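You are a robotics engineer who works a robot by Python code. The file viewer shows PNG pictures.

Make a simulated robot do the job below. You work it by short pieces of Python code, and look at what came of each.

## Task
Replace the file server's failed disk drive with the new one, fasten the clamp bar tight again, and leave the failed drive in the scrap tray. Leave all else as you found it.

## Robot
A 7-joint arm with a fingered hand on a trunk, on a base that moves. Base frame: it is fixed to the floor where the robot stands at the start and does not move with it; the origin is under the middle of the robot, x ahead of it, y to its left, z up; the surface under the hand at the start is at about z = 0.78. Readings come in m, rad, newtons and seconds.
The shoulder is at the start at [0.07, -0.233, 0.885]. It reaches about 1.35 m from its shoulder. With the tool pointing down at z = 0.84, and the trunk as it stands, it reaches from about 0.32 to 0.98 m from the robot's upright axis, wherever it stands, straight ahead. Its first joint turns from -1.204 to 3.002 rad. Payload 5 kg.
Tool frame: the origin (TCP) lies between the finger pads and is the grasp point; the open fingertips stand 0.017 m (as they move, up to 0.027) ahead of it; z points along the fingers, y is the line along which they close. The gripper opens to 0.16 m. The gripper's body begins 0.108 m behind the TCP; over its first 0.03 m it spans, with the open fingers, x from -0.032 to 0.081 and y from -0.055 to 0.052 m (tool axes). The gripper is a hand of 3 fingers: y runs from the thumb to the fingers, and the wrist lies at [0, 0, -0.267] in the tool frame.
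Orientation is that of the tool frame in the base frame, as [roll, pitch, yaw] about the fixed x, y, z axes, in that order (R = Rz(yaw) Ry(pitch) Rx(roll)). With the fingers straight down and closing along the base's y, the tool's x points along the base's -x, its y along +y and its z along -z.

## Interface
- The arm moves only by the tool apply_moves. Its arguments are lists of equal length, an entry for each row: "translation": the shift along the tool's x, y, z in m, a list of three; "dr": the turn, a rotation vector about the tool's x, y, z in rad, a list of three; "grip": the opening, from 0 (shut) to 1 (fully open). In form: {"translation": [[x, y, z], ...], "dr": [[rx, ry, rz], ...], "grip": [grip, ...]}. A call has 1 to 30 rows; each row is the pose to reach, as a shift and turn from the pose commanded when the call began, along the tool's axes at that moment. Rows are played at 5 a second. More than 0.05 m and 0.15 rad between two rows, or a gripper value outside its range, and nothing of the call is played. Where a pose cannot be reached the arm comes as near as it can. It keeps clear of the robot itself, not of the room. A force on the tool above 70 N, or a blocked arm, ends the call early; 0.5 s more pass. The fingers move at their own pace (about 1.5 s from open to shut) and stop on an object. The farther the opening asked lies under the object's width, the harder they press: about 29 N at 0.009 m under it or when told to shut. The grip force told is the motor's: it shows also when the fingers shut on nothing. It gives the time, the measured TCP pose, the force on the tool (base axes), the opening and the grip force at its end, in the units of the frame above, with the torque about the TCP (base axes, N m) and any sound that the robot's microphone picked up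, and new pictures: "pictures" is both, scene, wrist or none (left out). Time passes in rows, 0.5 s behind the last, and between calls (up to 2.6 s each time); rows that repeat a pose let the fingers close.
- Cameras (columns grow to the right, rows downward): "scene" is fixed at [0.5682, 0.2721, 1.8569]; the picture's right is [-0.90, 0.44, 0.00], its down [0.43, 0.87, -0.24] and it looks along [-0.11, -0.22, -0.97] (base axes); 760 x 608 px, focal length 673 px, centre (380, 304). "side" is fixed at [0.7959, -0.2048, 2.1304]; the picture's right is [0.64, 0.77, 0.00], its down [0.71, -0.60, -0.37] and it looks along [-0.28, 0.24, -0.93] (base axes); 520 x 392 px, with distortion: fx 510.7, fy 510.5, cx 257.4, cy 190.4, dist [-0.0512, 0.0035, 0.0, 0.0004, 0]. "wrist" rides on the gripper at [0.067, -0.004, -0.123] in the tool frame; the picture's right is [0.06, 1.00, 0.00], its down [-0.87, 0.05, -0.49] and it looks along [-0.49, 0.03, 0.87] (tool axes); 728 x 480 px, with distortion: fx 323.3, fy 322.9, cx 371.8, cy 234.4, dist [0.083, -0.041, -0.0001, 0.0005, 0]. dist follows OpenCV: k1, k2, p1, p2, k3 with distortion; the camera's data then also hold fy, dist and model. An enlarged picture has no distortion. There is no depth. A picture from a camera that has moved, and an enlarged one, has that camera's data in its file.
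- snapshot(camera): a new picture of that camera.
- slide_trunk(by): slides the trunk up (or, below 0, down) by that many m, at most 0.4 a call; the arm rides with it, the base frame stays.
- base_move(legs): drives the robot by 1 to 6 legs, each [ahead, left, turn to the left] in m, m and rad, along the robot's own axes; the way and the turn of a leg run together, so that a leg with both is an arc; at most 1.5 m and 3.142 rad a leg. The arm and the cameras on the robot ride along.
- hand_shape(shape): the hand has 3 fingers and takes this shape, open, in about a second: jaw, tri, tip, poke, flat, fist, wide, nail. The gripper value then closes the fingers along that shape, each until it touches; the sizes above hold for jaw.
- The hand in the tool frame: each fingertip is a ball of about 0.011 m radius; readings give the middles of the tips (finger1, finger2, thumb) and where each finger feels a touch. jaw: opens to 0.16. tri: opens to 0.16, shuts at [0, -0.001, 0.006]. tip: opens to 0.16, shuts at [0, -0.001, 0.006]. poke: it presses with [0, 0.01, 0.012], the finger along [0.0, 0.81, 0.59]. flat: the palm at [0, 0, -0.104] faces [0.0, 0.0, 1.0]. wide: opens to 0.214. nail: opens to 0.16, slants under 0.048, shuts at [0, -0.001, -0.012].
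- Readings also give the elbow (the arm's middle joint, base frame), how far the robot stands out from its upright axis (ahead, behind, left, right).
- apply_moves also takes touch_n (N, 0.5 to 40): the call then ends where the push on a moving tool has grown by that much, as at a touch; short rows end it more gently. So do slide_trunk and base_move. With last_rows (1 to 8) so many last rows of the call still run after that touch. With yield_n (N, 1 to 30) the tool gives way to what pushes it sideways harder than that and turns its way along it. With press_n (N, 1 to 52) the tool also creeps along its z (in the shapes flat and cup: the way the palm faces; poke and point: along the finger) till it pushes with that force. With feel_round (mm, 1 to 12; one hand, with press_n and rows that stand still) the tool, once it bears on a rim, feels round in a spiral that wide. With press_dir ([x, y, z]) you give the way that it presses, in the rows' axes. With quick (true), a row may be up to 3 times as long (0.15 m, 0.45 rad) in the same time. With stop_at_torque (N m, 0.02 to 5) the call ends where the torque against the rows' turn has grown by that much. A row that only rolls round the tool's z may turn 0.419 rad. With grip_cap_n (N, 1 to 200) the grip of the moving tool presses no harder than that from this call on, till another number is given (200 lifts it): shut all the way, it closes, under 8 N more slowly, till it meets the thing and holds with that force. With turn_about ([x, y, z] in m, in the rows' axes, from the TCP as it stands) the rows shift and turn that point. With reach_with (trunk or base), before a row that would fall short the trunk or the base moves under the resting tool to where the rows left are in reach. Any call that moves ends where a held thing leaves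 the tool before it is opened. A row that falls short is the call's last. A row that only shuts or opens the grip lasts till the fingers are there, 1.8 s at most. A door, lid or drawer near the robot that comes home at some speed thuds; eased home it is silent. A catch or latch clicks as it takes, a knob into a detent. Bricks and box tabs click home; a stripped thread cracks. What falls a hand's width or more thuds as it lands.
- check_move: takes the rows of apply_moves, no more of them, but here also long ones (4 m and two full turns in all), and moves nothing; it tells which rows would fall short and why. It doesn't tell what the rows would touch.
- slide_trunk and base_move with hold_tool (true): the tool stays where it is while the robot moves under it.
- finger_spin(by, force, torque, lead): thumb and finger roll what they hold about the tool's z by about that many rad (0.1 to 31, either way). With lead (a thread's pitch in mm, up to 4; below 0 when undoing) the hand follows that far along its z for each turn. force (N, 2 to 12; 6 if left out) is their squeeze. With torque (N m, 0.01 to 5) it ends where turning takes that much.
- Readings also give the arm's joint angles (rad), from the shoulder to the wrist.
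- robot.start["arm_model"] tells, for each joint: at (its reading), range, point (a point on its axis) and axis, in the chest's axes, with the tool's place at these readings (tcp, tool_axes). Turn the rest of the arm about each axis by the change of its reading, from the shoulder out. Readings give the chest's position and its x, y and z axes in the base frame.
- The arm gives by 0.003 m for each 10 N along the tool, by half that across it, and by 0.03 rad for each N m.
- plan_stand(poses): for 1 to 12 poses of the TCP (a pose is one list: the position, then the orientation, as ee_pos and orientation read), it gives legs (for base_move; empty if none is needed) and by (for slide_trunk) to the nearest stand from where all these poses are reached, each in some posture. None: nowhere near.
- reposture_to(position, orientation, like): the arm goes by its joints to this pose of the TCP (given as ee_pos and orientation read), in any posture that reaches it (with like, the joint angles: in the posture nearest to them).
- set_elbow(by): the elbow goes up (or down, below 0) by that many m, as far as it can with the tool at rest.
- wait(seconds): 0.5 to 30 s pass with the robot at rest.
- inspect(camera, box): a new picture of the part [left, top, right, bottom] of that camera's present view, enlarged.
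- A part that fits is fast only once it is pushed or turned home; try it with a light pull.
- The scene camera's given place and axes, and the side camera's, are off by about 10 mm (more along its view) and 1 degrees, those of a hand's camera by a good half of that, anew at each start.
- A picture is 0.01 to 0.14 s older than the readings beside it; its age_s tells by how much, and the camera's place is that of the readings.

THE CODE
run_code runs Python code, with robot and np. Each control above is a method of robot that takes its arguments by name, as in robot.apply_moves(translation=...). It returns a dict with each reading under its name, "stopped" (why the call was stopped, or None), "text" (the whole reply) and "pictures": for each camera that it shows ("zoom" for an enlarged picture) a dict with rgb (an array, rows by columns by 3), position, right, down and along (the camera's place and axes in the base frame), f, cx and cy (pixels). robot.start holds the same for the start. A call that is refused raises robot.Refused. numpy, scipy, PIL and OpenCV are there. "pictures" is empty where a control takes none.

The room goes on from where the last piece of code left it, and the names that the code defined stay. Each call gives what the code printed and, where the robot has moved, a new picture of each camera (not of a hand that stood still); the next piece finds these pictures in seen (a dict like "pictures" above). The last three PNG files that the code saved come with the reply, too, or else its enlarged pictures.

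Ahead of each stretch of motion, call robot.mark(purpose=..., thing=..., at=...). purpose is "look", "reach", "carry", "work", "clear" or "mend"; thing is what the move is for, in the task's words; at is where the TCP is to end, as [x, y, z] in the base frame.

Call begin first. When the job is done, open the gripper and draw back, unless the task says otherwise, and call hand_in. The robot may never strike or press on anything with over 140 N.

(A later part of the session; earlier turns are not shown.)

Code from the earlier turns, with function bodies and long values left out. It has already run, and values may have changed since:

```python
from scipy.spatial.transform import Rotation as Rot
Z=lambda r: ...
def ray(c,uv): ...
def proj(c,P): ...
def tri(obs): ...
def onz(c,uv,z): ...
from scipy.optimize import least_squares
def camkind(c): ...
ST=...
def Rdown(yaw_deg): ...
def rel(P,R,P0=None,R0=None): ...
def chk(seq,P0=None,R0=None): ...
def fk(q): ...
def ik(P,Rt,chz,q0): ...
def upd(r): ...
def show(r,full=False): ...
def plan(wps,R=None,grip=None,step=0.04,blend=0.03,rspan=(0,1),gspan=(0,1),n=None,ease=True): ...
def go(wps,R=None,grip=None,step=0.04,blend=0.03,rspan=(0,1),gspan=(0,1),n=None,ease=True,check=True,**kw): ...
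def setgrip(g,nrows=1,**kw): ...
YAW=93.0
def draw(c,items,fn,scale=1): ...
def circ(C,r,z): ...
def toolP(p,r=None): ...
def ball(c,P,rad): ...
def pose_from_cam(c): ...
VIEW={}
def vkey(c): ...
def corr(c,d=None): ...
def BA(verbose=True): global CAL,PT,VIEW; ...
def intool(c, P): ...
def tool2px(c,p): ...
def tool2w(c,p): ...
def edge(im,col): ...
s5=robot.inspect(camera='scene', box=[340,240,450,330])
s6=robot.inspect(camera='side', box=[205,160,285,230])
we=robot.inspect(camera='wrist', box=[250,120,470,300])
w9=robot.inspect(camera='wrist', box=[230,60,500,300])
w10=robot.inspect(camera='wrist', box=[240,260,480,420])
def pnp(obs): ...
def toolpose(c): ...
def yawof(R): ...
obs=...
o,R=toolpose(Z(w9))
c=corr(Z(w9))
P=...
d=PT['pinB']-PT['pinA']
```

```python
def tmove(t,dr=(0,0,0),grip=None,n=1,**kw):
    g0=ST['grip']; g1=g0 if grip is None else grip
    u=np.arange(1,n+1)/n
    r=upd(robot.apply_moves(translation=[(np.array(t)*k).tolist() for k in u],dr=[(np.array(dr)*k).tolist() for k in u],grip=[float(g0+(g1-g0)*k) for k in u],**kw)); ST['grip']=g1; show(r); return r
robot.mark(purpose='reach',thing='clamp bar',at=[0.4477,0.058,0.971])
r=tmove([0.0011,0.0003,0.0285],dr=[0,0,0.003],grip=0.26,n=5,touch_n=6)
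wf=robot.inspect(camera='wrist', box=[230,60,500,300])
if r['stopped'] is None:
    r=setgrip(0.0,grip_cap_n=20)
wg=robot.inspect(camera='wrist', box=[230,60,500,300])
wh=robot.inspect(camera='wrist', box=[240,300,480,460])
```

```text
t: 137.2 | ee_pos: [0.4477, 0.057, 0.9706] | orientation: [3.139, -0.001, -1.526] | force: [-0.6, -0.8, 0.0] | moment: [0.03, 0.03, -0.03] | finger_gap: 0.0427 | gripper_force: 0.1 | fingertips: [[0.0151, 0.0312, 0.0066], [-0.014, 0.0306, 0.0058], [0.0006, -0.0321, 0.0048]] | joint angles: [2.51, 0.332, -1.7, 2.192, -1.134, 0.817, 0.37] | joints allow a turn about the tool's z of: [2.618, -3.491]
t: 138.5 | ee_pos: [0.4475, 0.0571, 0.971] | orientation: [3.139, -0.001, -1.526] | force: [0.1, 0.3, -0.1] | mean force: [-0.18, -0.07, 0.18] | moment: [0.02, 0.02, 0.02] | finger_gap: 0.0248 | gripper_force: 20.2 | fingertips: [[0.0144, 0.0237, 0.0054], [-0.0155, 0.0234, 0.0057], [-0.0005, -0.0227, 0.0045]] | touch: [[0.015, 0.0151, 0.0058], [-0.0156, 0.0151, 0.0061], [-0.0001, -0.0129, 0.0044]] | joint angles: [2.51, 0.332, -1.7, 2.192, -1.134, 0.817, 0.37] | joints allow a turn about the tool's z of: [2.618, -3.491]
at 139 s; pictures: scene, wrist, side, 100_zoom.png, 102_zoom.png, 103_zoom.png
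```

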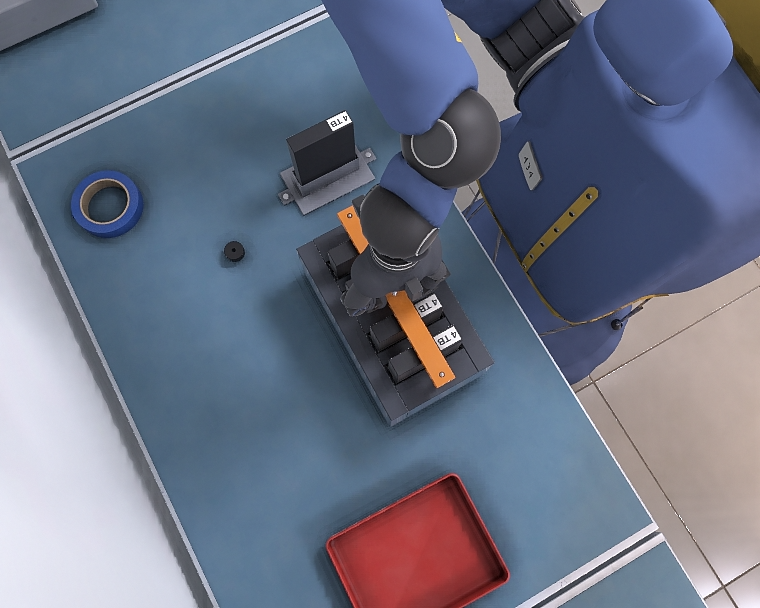

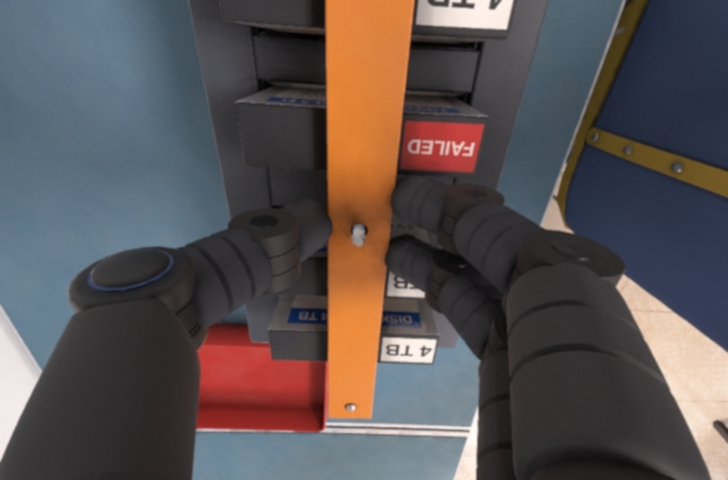

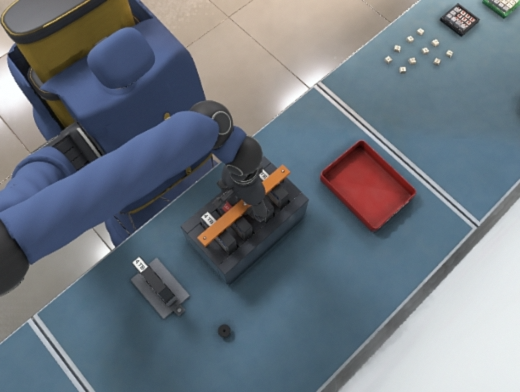

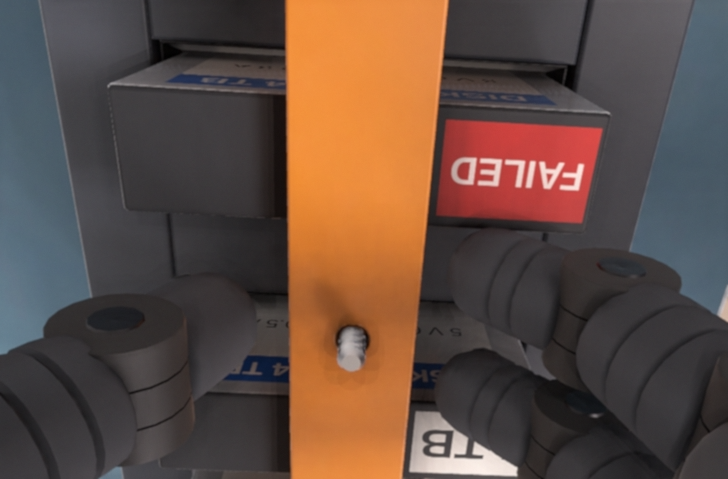

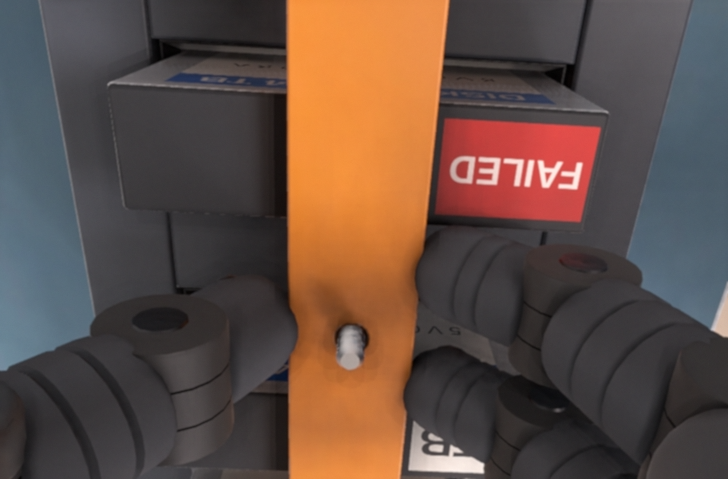

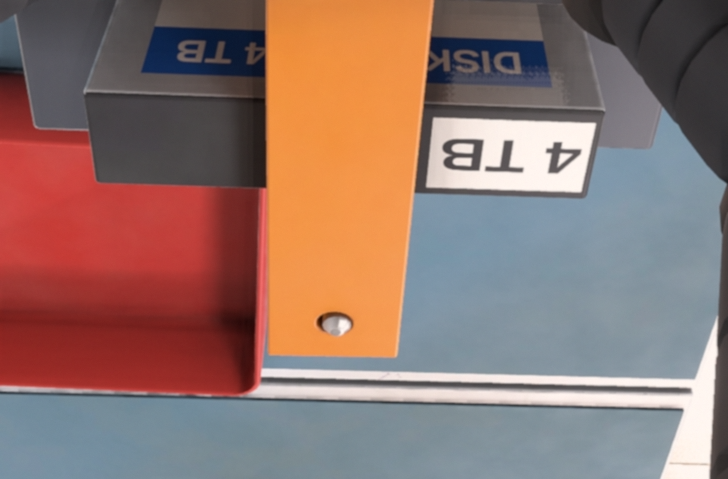

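```python
BAR_ON=(ST['cmdP'].copy(),ST['cmdR'])
robot.mark(purpose='carry',thing='clamp bar',at=[0.65,0.06,0.798])
r=tmove([0,0,-0.035],n=6,touch_n=15)
wi=robot.inspect(camera='wrist', box=[230,60,500,300])
wj=robot.inspect(camera='wrist', box=[240,300,480,460])
s8=robot.inspect(camera='side', box=[185,155,305,265])
```

```text
t: 140.3 | ee_pos: [0.447, 0.0588, 1.006] | orientation: [3.141, -0.001, -1.526] | force: [-0.6, 0.2, -0.6] | moment: [0.03, 0.04, -0.02] | finger_gap: 0.0255 | gripper_force: 20.3 | fingertips: [[0.0144, 0.0237, 0.0054], [-0.0155, 0.0234, 0.0057], [-0.0006, -0.0223, 0.0034]] | touch: [[0.0151, 0.0154, 0.0042], [-0.0144, 0.0154, 0.0067], [0.0006, -0.0135, 0.0037]] | joint angles: [2.546, 0.337, -1.686, 2.149, -1.169, 0.876, 0.328] | joints allow a turn about the tool's z of: [2.618, -3.491]
at 140 s; pictures: scene, wrist, side, 106_zoom.png, 107_zoom.png, 108_zoom.png
```

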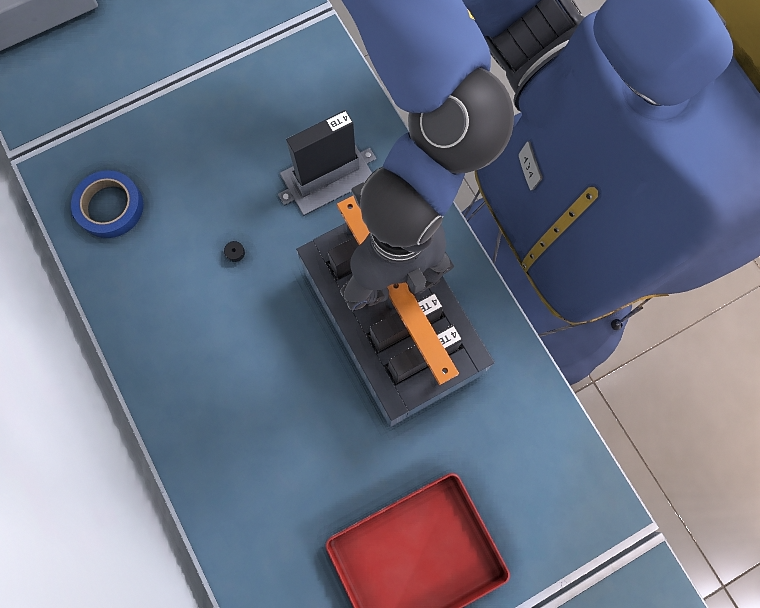

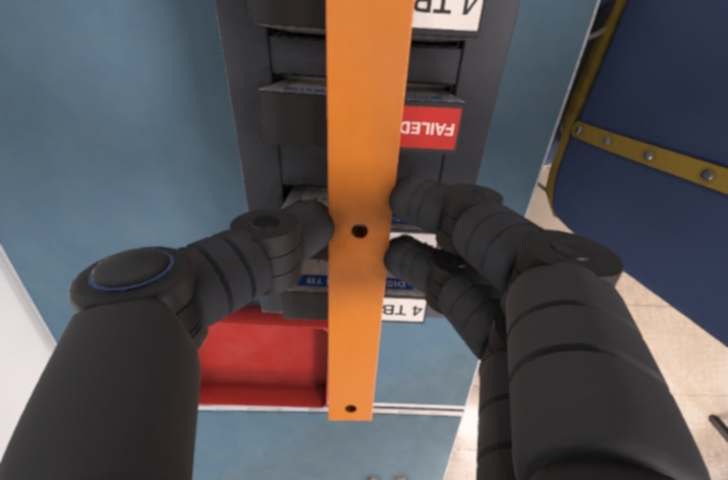

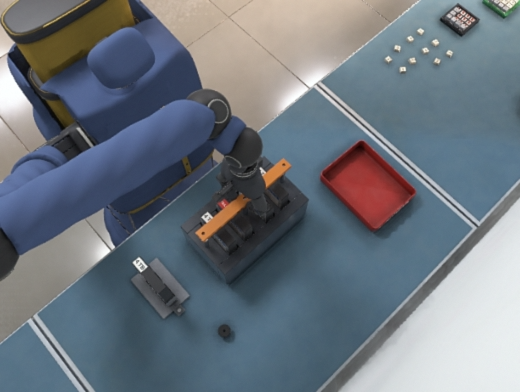

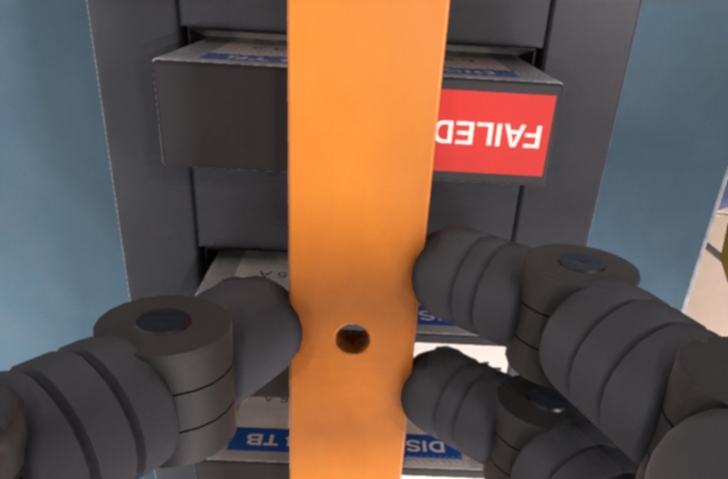

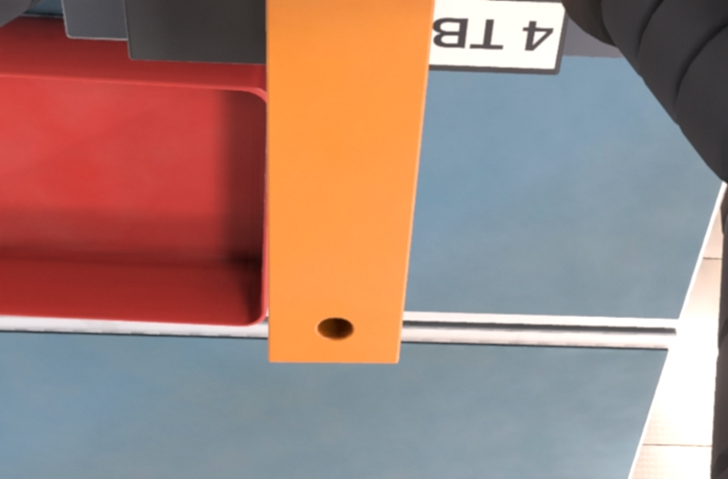

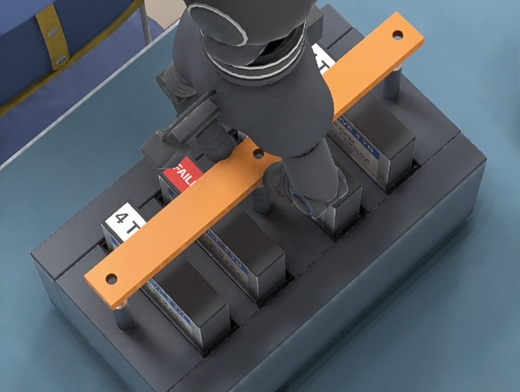

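```python
r=go([[0.65,0.06,1.02],[0.65,0.06,0.812]],R=Rdown(YAW),grip=0.0,blend=0.09,step=0.035)
assert r['stopped'] is None and r['finger_gap']>0.02
r=tmove([0,0,0.022],n=8,touch_n=3)
wk=robot.inspect(camera='wrist', box=[230,60,500,300])
s9=robot.inspect(camera='scene', box=[340,195,470,390])
s10=robot.inspect(camera='side', box=[185,155,305,265])
```

```text
t: 143.4 | ee_pos: [0.6495, 0.0586, 0.8138] | orientation: [-3.139, -0.002, -1.512] | force: [1.0, -0.3, -0.2] | moment: [0.02, 0.0, 0.0] | finger_gap: 0.0255 | gripper_force: 19.6 | fingertips: [[0.0144, 0.0237, 0.0054], [-0.0155, 0.0234, 0.0057], [-0.0006, -0.0223, 0.0034]] | touch: [[0.0145, 0.0145, 0.0046], [-0.0146, 0.014, 0.0064], [0.0, -0.0129, 0.0035]] | joint angles: [2.279, 0.234, -2.014, 1.934, -1.084, 0.546, 0.056] | joints allow a turn about the tool's z of: [2.967, -3.316]
t: 145.3 | ee_pos: [0.6498, 0.0594, 0.7985] | orientation: [-3.139, 0.0, -1.512] | force: [-0.7, 0.0, 0.9] | moment: [-0.01, 0.02, 0.0] | finger_gap: 0.0256 | gripper_force: 20.2 | fingertips: [[0.0144, 0.0237, 0.0054], [-0.0151, 0.022, 0.0059], [-0.0006, -0.0223, 0.0034]] | touch: [[0.0148, 0.0141, 0.0046], [-0.015, 0.015, 0.0065], [-0.0006, -0.0135, 0.004]] | joint angles: [2.257, 0.232, -2.019, 1.937, -1.079, 0.522, 0.059] | joints allow a turn about the tool's z of: [2.967, -3.316] | stopped in row 7: the force on the tool changed by as much as was asked; the commanded pose now lies on the row's line, as far along as the tool got
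at 145 s; pictures: scene, wrist, side, 113_zoom.png, 114_zoom.png, 115_zoom.png
```

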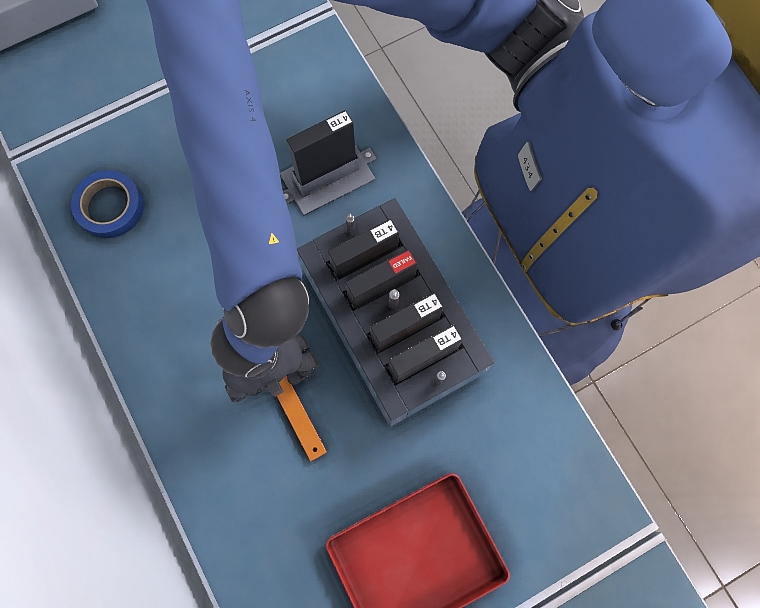

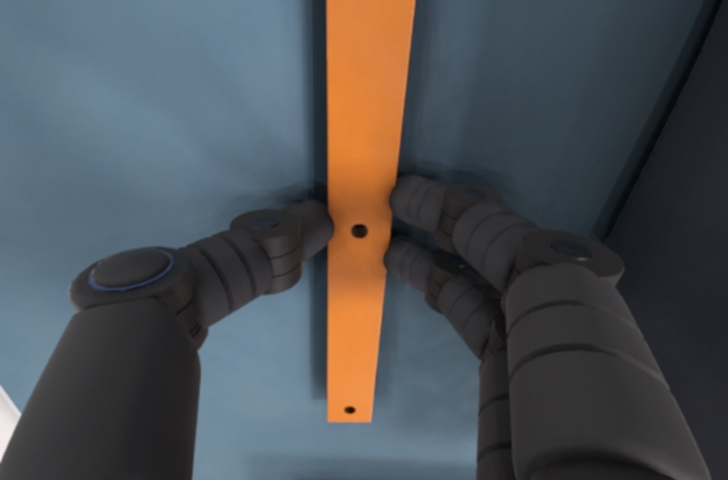

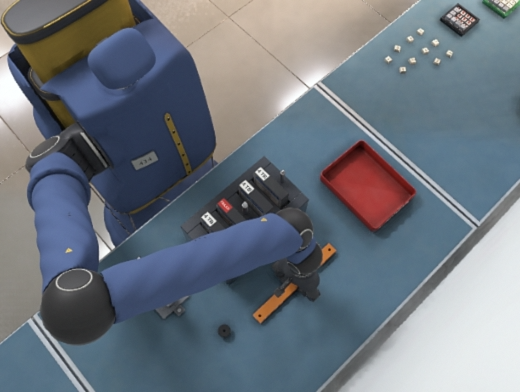

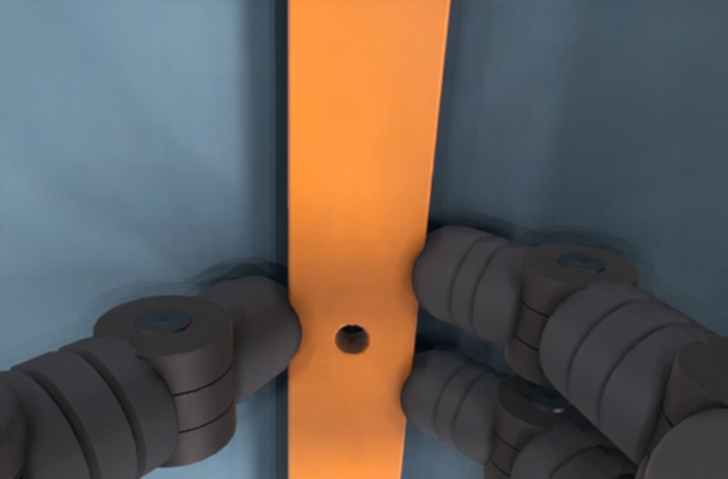

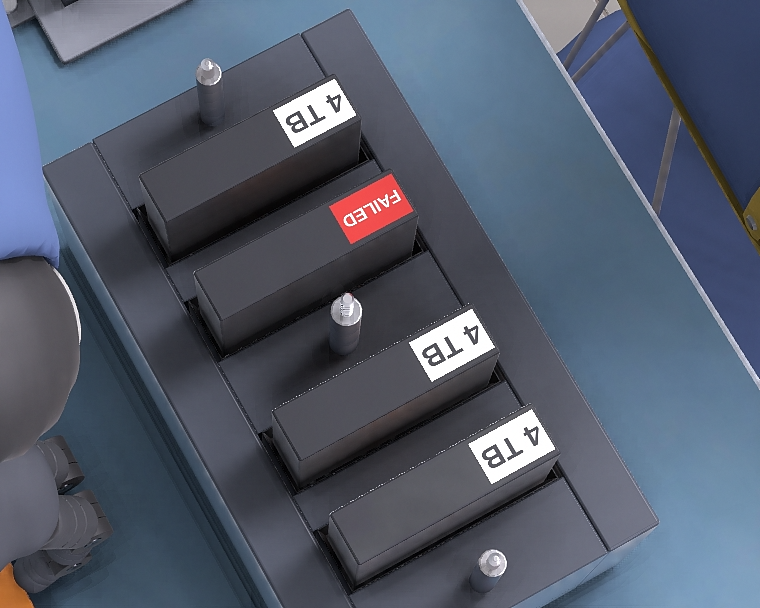

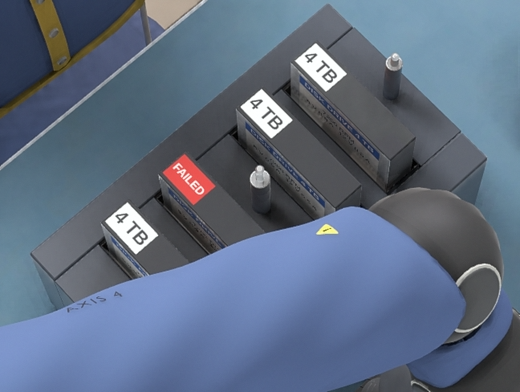

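```python
BAR_SET=(ST['cmdP'].copy(),ST['cmdR'])
robot.mark(purpose='clear',thing='clamp bar',at=[0.65,0.06,0.83])
r=upd(robot.apply_moves(translation=[[0,0,0]]*3,dr=[[0,0,0]]*3,grip=[0.17,0.21,0.26])); ST['grip']=0.26; show(r)
wl=robot.inspect(camera='wrist', box=[230,60,500,300])
FD=np.mean([PT[k] for k in ('fd_fl','fd_fr','fd_nl','fd_nr')],0); print(FD)
robot.mark(purpose='reach',thing='failed drive',at=[FD[0],FD[1],0.99])
P=ST['cmdP']
r=go([[P[0],P[1],0.95],[0.56,0.03,1.03],[FD[0],FD[1],1.025],[FD[0],FD[1],0.99]],R=Rdown(YAW),grip=0.80,blend=[0.06,0.05,0.03],gspan=(0.3,0.9))
w11=robot.inspect(camera='wrist', box=[215,60,515,300])
w12=robot.inspect(camera='wrist', box=[230,250,480,420])
s11=robot.inspect(camera='side', box=[240,230,350,335])
for w in (w11,w12):
    c=corr(Z(w)); print({n:proj(c,PT[n]).round(0).tolist() for n in PT if 0<proj(c,PT[n])[0]<728 and 0<proj(c,PT[n])[1]<480})
```

```text
t: 147.0 | ee_pos: [0.6511, 0.0598, 0.7986] | orientation: [-3.139, -0.002, -1.512] | force: [-0.8, -0.6, 2.3] | mean force: [0.21, -0.09, 1.34] | moment: [0.01, 0.07, -0.02] | finger_gap: 0.0426 | gripper_force: 0.0 | fingertips: [[0.0152, 0.0325, 0.0061], [-0.0147, 0.033, 0.0061], [-0.0001, -0.0329, 0.0052]] | touch: [[0.0131, 0.031, 0.019], [-0.016, 0.0318, 0.0193], -] | joint angles: [2.258, 0.232, -2.018, 1.937, -1.079, 0.522, 0.059] | joints allow a turn about the tool's z of: [2.967, -3.316]
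[0.4495 0.022  0.959 ]
t: 149.9 | ee_pos: [0.4471, 0.0229, 0.9893] | orientation: [-3.139, 0.007, -1.524] | force: [0.7, -0.5, 0.3] | moment: [0.01, 0.0, 0.0] | finger_gap: 0.1274 | gripper_force: 0.0 | fingertips: [[0.0146, 0.074, 0.0072], [-0.0153, 0.074, 0.0065], [0.0004, -0.0754, 0.004]] | joint angles: [2.548, 0.4, -1.716, 2.215, -1.15, 0.848, 0.321] | joints allow a turn about the tool's z of: [2.618, -3.316]
{'nut': [341.0, 470.0], 'f_nl': [544.0, 253.0], 'f_nr': [531.0, 323.0], 'fd_fl': [149.0, 222.0], 'fd_fr': [160.0, 313.0], 'fd_nl': [551.0, 243.0], 'fd_nr': [534.0, 331.0], 'stud': [343.0, 438.0]}
{'pinB': [348.0, 454.0], 'nut': [360.0, 132.0], 'd4_nr': [544.0, 351.0], 'box_nr': [611.0, 305.0], 'box_fr': [98.0, 287.0], 'tray_nl': [281.0, 307.0], 'barB_n': [399.0, 480.0], 'barB_f': [295.0, 478.0], 'stud': [362.0, 87.0]}
at 150 s; pictures: scene, wrist, side, 121_zoom.png, 122_zoom.png, 123_zoom.png
```

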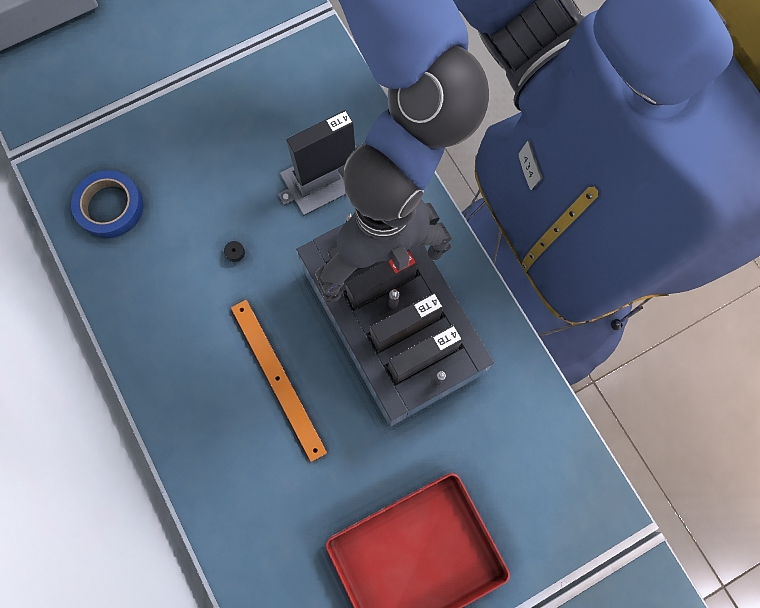

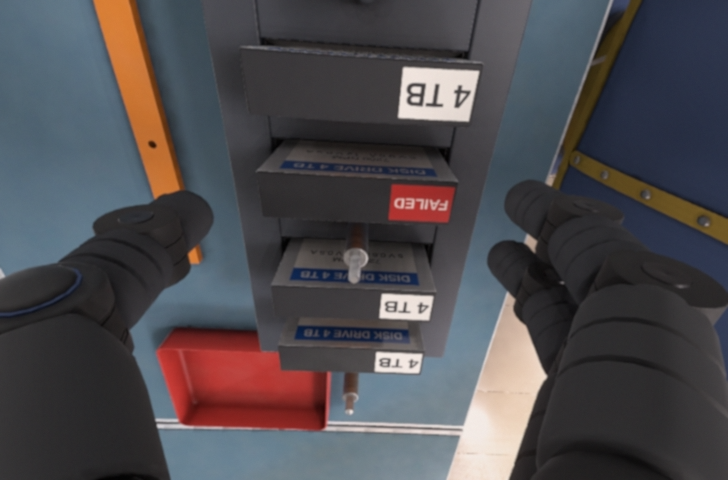

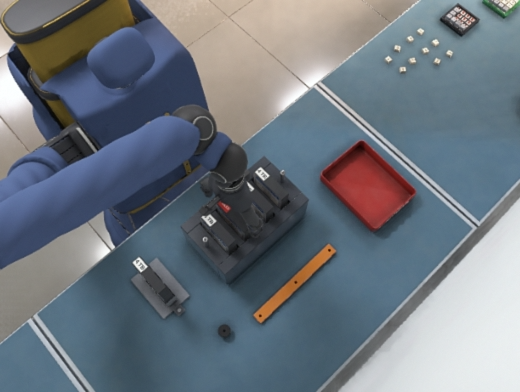

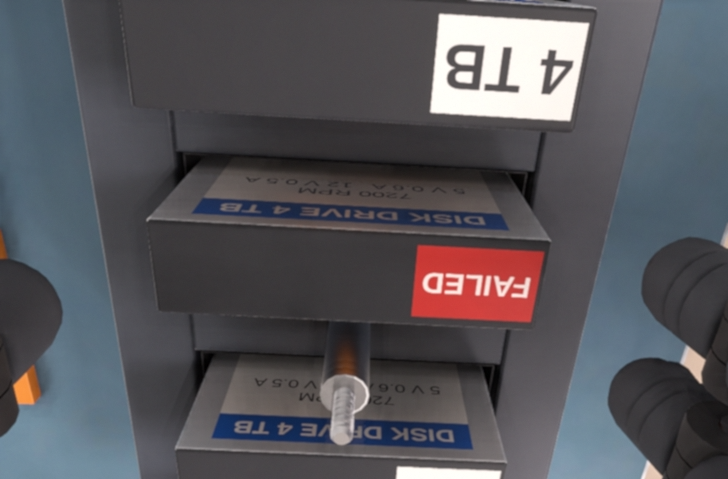

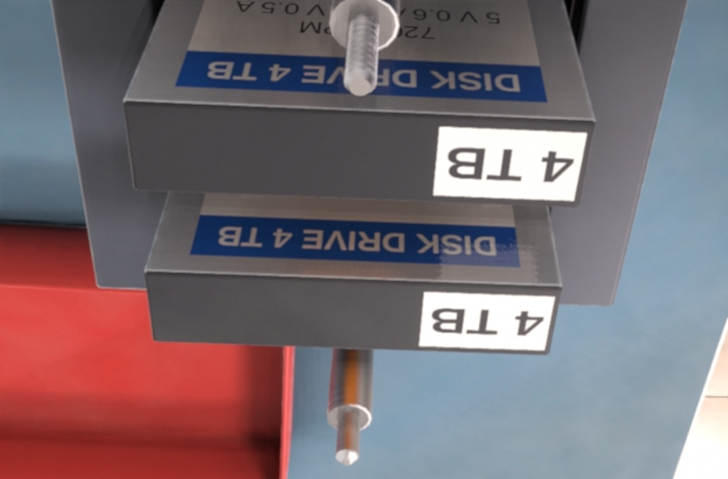

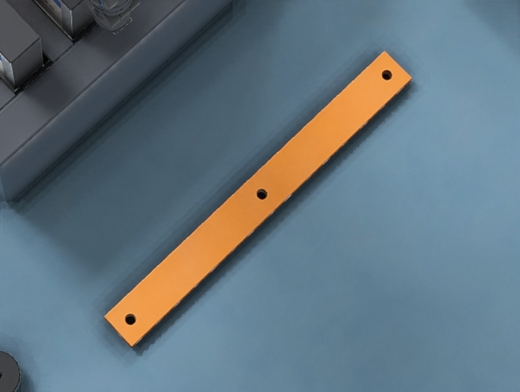

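```python
obs=[(Z(w11),uv,n) for n,uv in {'f_nl':(543,251),'f_nr':(530,322),'fd_fl':(147,220),'fd_fr':(158,310),'fd_nl':(550,241),'fd_nr':(533,329),'stud':(341,437)}.items()]
obs+=[(Z(w12),uv,n) for n,uv in {'d4_nr':(545,350),'box_nr':(613,304),'box_fr':(97,287),'pinB':(347,456)}.items()]
pnp(obs)
o,R=toolpose(Z(w11)); print('tool',o,yawof(R),R.apply([0,0,1]))
for k in ('fd_fl','fd_fr','fd_nl','fd_nr'): print(k,intool(Z(w11),PT[k]))
print(intool(Z(w11),FD))
c=corr(Z(w11)); c2=corr(Z(w12))
ZT=0.9592
for n,(cc,uv) in {'d1_fr':(c,(133,105)),'d1_nr':(c,(575,131)),'d1_lab_nr':(c,(573,122)),'d1_lab_fr':(c,(431,113)),'d1_lab_fl':(c,(438,14)),'d1_lab_nl':(c,(589,23)),
  'd3_fl':(c2,(124,101)),'d3_fr':(c2,(134,189)),'d3_nl':(c2,(595,122)),'d3_nr':(c2,(579,206)),'d3_lab_fl':(c2,(440,126)),'d3_lab_nl':(c2,(586,133)),'d3_lab_nr':(c2,(573,201)),'d3_lab_fr':(c2,(434,195)),
  'd4_fl':(c2,(145,272)),'d4_fr':(c2,(153,341)),'d4_nl':(c2,(561,287)),'d4_lab_fl':(c2,(423,292)),'d4_lab_nl':(c2,(554,296)),'d4_lab_fr':(c2,(419,346))}.items():
    PT[n]=onz(cc,uv,ZT); print(n,PT[n])
print('slot corners',onz(c,(177,151),0.9055),onz(c,(535,171),0.9055),onz(c,(186,156),0.9055),onz(c,(526,175),0.9055))
```

```text
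pnp [ 0.0005  0.0006  0.0007  0.0011 -0.0012  0.0012] rms 0.6814905647906208
tool [0.4482 0.0225 0.9899] 92.61010379947632 [ 0.0038  0.0026 -1.    ]
fd_fl [ 0.0129 -0.0515  0.031 ]
fd_fr [-0.0123 -0.0515  0.0311]
fd_nl [0.0135 0.049  0.031 ]
fd_nr [-0.0116  0.0492  0.0305]
[ 0.0006 -0.0012  0.0309]
d1_fr [ 0.5017 -0.0149  0.9592]
d1_nr [ 0.4008 -0.02    0.9592]
d1_lab_nr [ 0.4017 -0.022   0.9592]
d1_lab_fr [ 0.4345 -0.0204  0.9592]
d1_lab_fl [ 0.436  -0.0405  0.9592]
d1_lab_nl [ 0.4036 -0.0423  0.9592]
d3_fl [0.4964 0.0831 0.9592]
d3_fr [0.4952 0.108  0.9592]
d3_nl [0.3963 0.0784 0.9592]
d3_nr [0.3948 0.1029 0.9592]
d3_lab_fl [0.4292 0.083  0.9592]
d3_lab_nl [0.3976 0.0816 0.9592]
d3_lab_nr [0.3965 0.1016 0.9592]
d3_lab_fr [0.4281 0.103  0.9592]
d4_fl [0.4936 0.1346 0.9592]
d4_fr [0.4924 0.1593 0.9592]
d4_nl [0.3939 0.1296 0.9592]
d4_lab_fl [0.4269 0.1347 0.9592]
d4_lab_nl [0.395  0.1329 0.9592]
d4_lab_fr [0.4257 0.1545 0.9592]
slot corners [0.5066 0.0084 0.9055] [0.3931 0.0025 0.9055] [0.5039 0.0097 0.9055] [0.3957 0.0041 0.9055]
at 150 s; pictures: none, as the robot has not moved
```

```python
robot.mark(purpose='reach',thing='failed drive',at=[FD[0],FD[1],0.941])
r=tmove([0.0006,-0.0005,0.049],dr=[0,0,-0.005],grip=0.74,n=4)
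r=setgrip(0.0,grip_cap_n=200)
w13=robot.inspect(camera='wrist', box=[180,60,550,340])
s12=robot.inspect(camera='scene', box=[320,220,470,340])
```

```text
t: 151.1 | ee_pos: [0.4492, 0.022, 0.9408] | orientation: [3.14, 0.008, -1.516] | force: [-0.4, 0.0, -0.3] | moment: [-0.03, 0.0, -0.01] | finger_gap: 0.1169 | gripper_force: 0.0 | fingertips: [[0.015, 0.0684, 0.0073], [-0.0155, 0.0683, 0.0073], [-0.0001, -0.0679, 0.0048]] | joint angles: [2.477, 0.394, -1.723, 2.269, -1.126, 0.757, 0.363] | joints allow a turn about the tool's z of: [2.618, -3.316]
t: 153.0 | ee_pos: [0.4501, 0.0231, 0.9397] | orientation: [-3.141, 0.005, -1.516] | force: [2.7, -0.8, 0.0] | mean force: [0.38, -0.33, -0.11] | moment: [-0.02, -0.05, 0.04] | finger_gap: 0.0881 | gripper_force: 29.0 | fingertips: [[0.015, 0.0526, 0.0059], [-0.0146, 0.0525, 0.006], [0.0002, -0.0579, 0.0048]] | touch: [[0.0127, 0.0507, 0.003], [-0.0124, 0.0513, 0.002], [-0.0003, -0.0502, 0.0045]] | joint angles: [2.478, 0.394, -1.723, 2.271, -1.126, 0.756, 0.361] | joints allow a turn about the tool's z of: [2.618, -3.316]
at 153 s; pictures: scene, wrist, side, 127_zoom.png, 128_zoom.png
```

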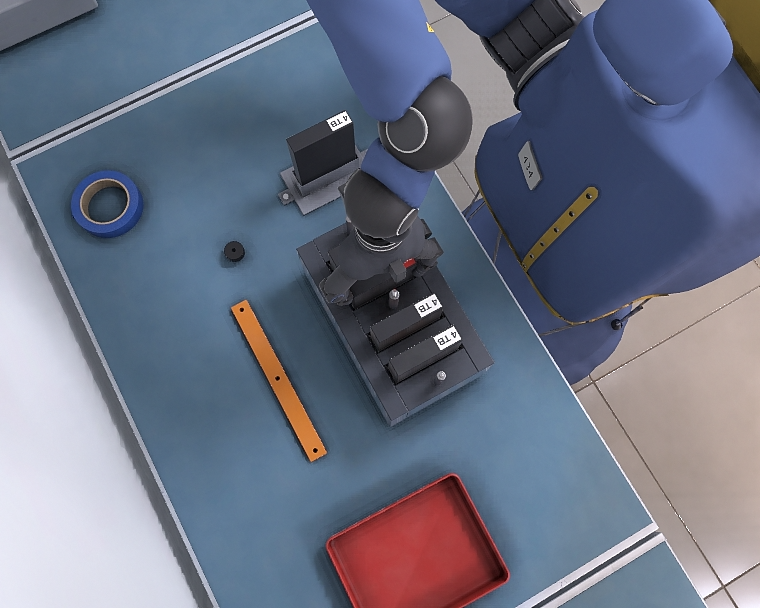

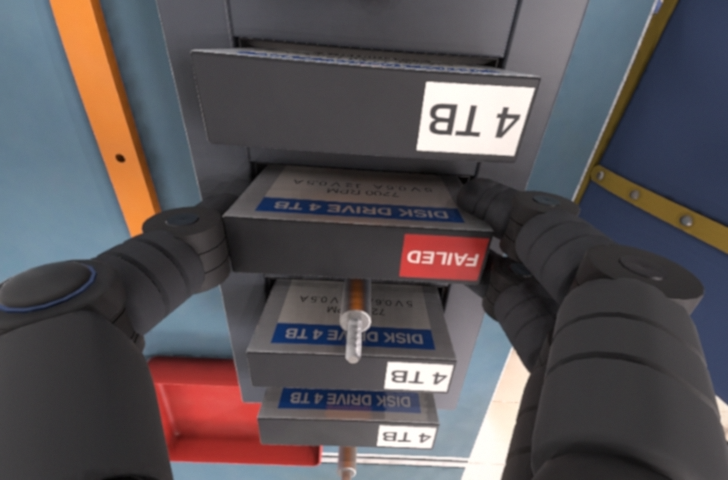

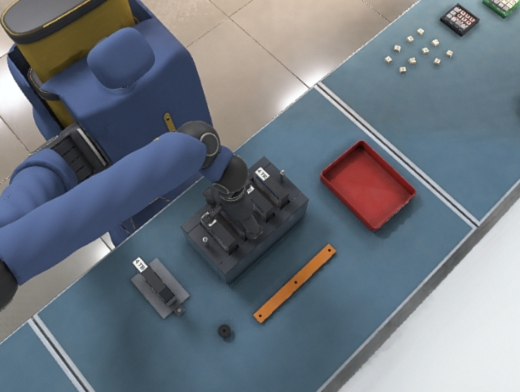

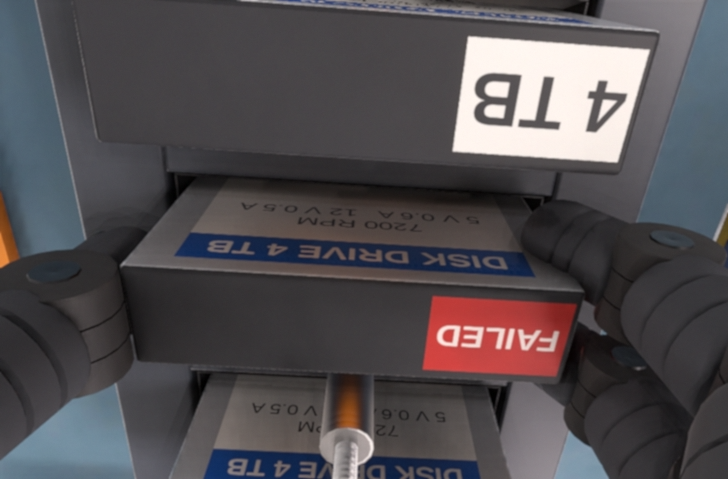

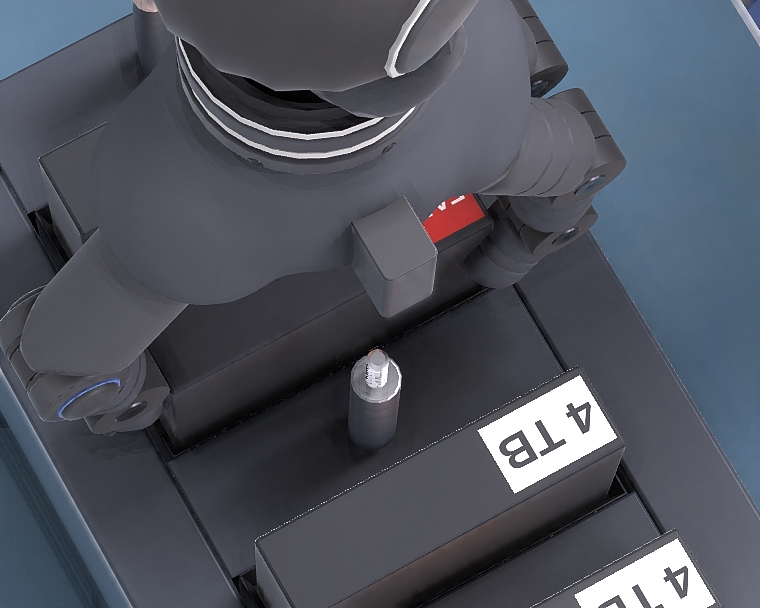

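```python
FD_IN=(ST['cmdP'].copy(),ST['cmdR'])
robot.mark(purpose='work',thing='failed drive',at=[FD[0],FD[1],1.11])
r=tmove([0,0,-0.025],n=6,touch_n=35)
w14=robot.inspect(camera='wrist', box=[180,60,550,340])
```

```text
t: 154.7 | ee_pos: [0.4509, 0.0222, 0.9658] | orientation: [-3.141, 0.001, -1.516] | force: [0.6, 0.5, -6.9] | moment: [0.04, -0.02, 0.0] | finger_gap: 0.0879 | gripper_force: 29.0 | fingertips: [[0.015, 0.0526, 0.0059], [-0.0146, 0.0525, 0.006], [0.0002, -0.0579, 0.0048]] | touch: [[0.0131, 0.0518, 0.0032], [-0.0129, 0.0517, 0.0025], [0.0003, -0.0491, 0.0043]] | joint angles: [2.517, 0.396, -1.723, 2.239, -1.141, 0.808, 0.332] | joints allow a turn about the tool's z of: [2.618, -3.316] | heard: pop
at 155 s; pictures: scene, wrist, side, 131_zoom.png
```

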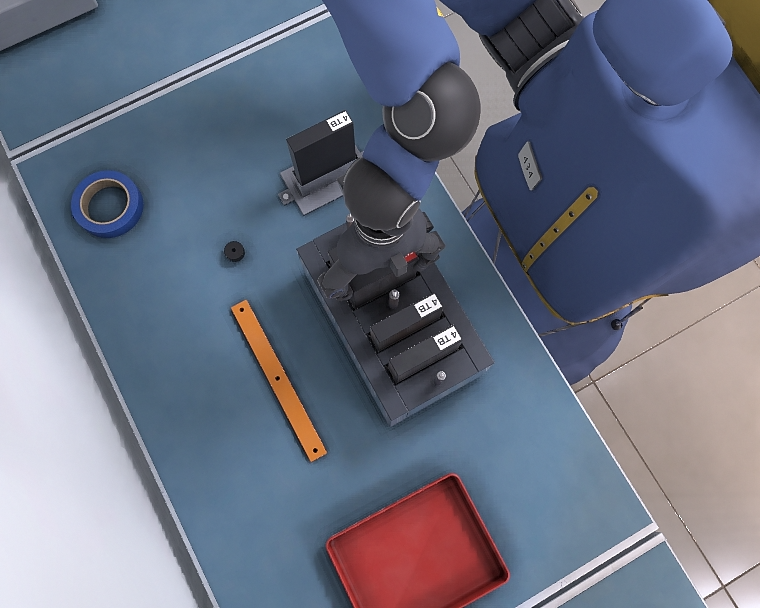

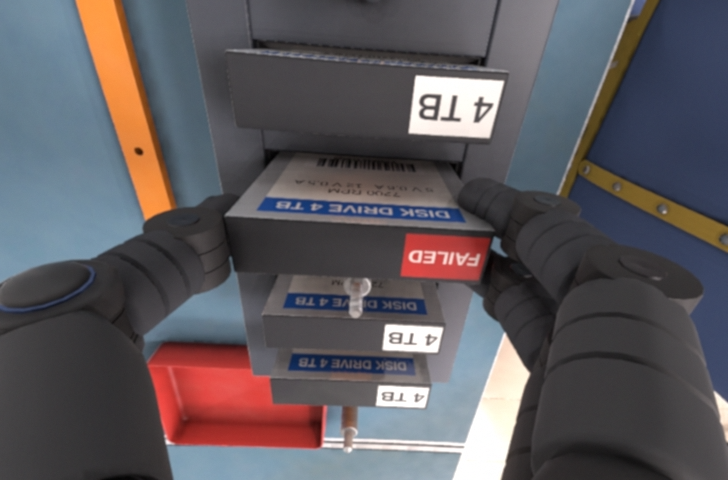

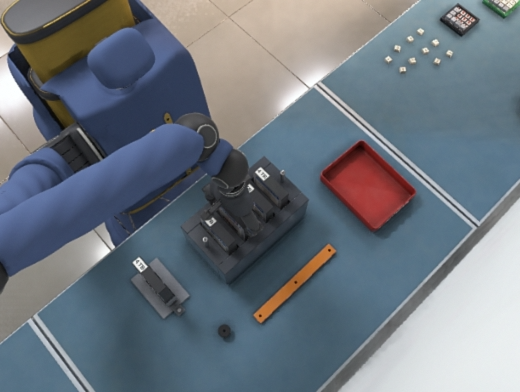

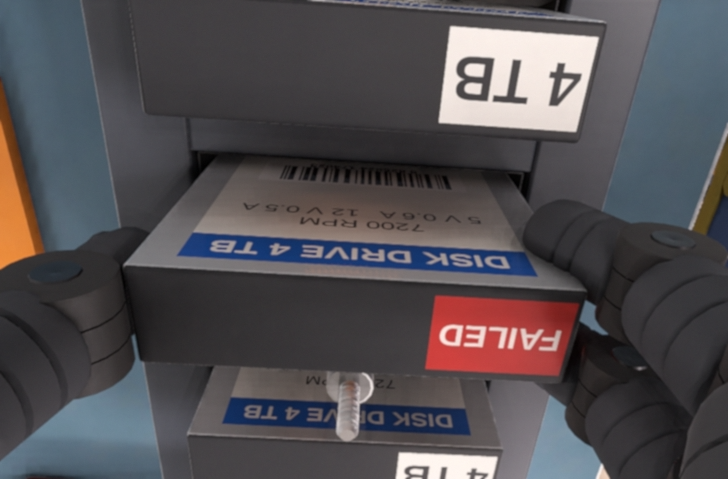

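```python
P=ST['cmdP']; print(P)
robot.mark(purpose='carry',thing='failed drive',at=[0.57,0.385,0.913])
wps=[[P[0],P[1],1.13],[0.56,0.10,1.115],[0.575,0.27,1.045],[0.57,0.385,0.985],[0.57,0.385,0.927]]
rows=plan(wps,None,0.0,0.03,[0.035,0.06,0.06,0.04]); print(len(rows['grip']), robot.check_move(**rows)['text'])
r=go(wps,grip=0.0,step=0.03,blend=[0.035,0.06,0.06,0.04])
w15=robot.inspect(camera='wrist', box=[180,60,550,340])
s13=robot.inspect(camera='scene', box=[330,225,440,335])
```

```text
[0.4509 0.0222 0.9658]
23 every row is in reach
fingertips at the last pose, as now bent (base frame): [[0.518, 0.367, 0.921], [0.516, 0.397, 0.921], [0.628, 0.388, 0.922]]
t: 160.8 | ee_pos: [0.5714, 0.3847, 0.9257] | orientation: [3.141, 0.0, -1.517] | force: [-0.3, -0.5, -6.4] | moment: [0.04, -0.03, 0.04] | finger_gap: 0.0879 | gripper_force: 28.6 | fingertips: [[0.015, 0.0526, 0.0059], [-0.0146, 0.0525, 0.006], [-0.0001, -0.0569, 0.0046]] | touch: [[0.0132, 0.0524, 0.0034], [-0.0129, 0.0518, 0.0031], [0.0, -0.049, 0.0051]] | joint angles: [2.374, -0.278, -1.803, 1.44, -1.185, 0.82, 0.164] | joints allow a turn about the tool's z of: [2.967, -0.175]
at 161 s; pictures: scene, wrist, side, 136_zoom.png, 137_zoom.png
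```

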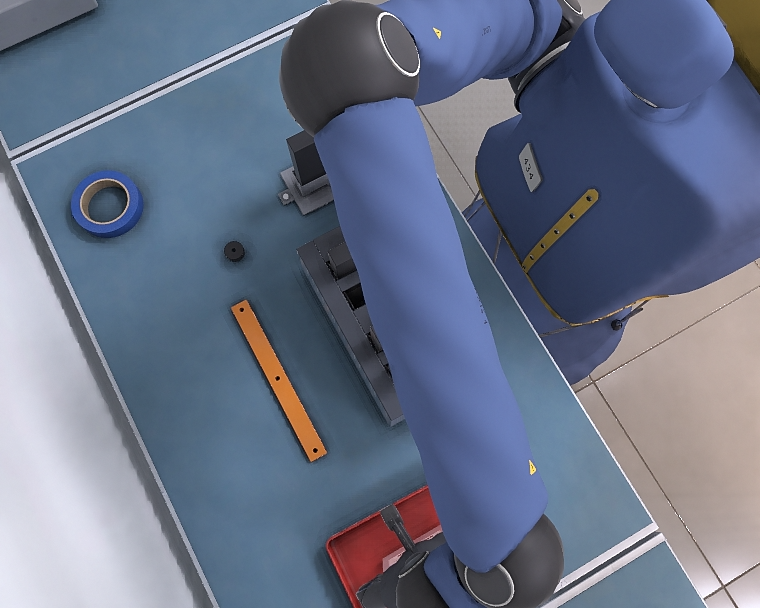

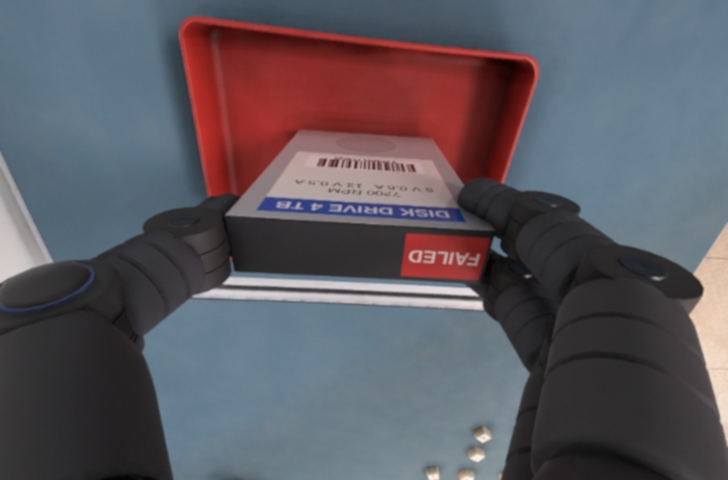

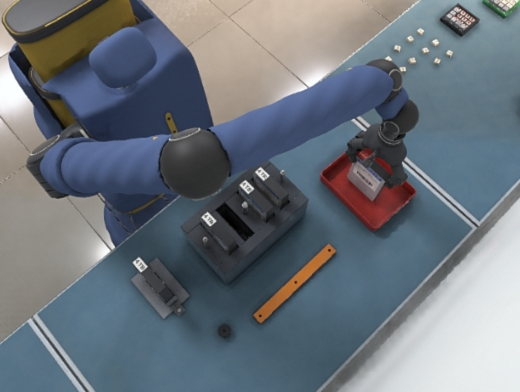

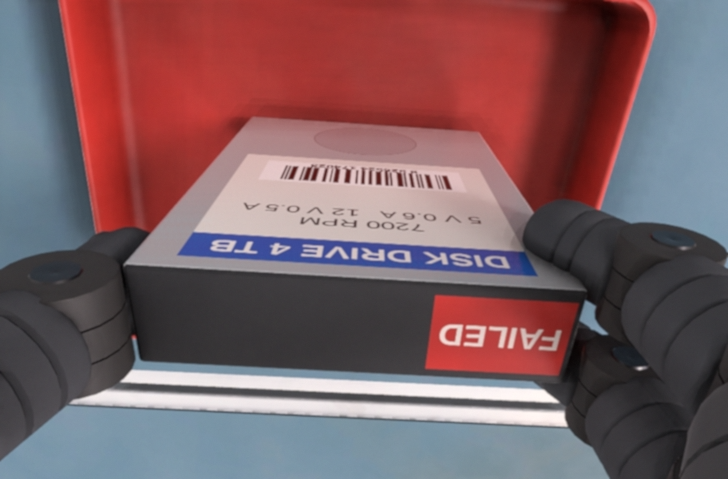

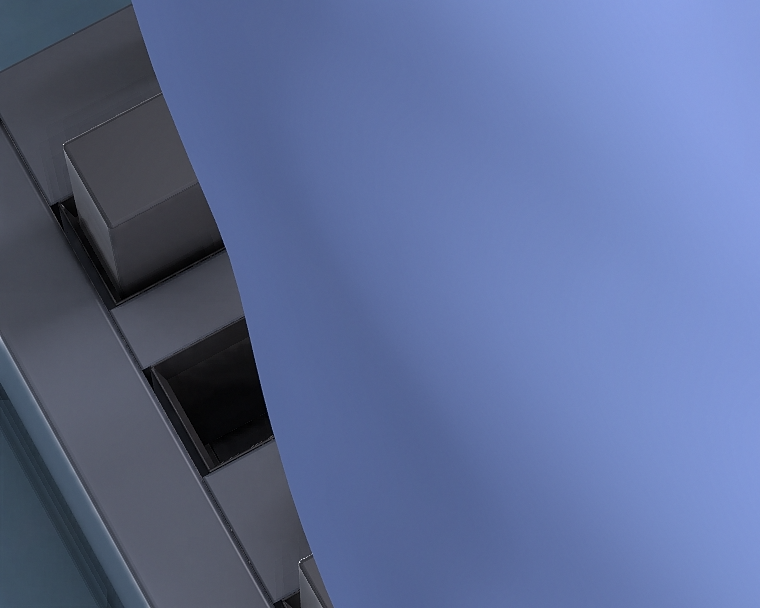

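```python
def fit_drive(c,uvs,H=0.147):
    # drive frame: origin top centre, axes as the tool's. a: +x face (camera side), b: -x face; l: -y, r: +y
    hx,hy=0.0127,0.0504
    M={'al':[hx,-hy,0],'ar':[hx,hy,0],'bl':[-hx,-hy,0],'br':[-hx,hy,0],'Al':[hx,-hy,H],'Ar':[hx,hy,H]}
    def f(x): return np.concatenate([tool2px(c,x[:3]+Rot.from_rotvec(x[3:]).apply(M[k]))-uv for k,uv in uvs.items()])
    s=least_squares(f,[0,0,-0.018,0,0,0],x_scale=0.01); print('drive in tool',s.x,'res',s.fun.round(1)); return s.x
FDH=fit_drive(Z(w15),{'al':(124,265),'ar':(586,291),'bl':(141,359),'br':(562,380),'Al':(251,117),'Ar':(480,131)})
r=tmove([0,0,0.022],n=8,touch_n=5)
```

```text
drive in tool [-0.0006  0.0013 -0.0168 -0.0078  0.0036 -0.0001] res [ 0.1 -0.6  0.8 -1.3  0.1  1.4 -1.2  1.   1.6 -0.5 -1.4 -0.1]
t: 162.3 | ee_pos: [0.5693, 0.3854, 0.9211] | orientation: [3.141, -0.002, -1.517] | force: [-1.6, -0.7, -4.7] | moment: [-0.01, -0.05, 0.02] | finger_gap: 0.0875 | gripper_force: 28.8 | fingertips: [[0.015, 0.0526, 0.0059], [-0.0146, 0.0525, 0.006], [-0.0001, -0.0569, 0.0046]] | touch: [[0.0126, 0.0531, 0.0043], [-0.0136, 0.0526, 0.003], [-0.0002, -0.0495, 0.0053]] | joint angles: [2.367, -0.278, -1.801, 1.447, -1.183, 0.808, 0.171] | joints allow a turn about the tool's z of: [2.793, -0.175] | stopped in row 5: the force on the tool changed by as much as was asked; the commanded pose now lies on the row's line, as far along as the tool got
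at 162 s; pictures: scene, wrist, side
```

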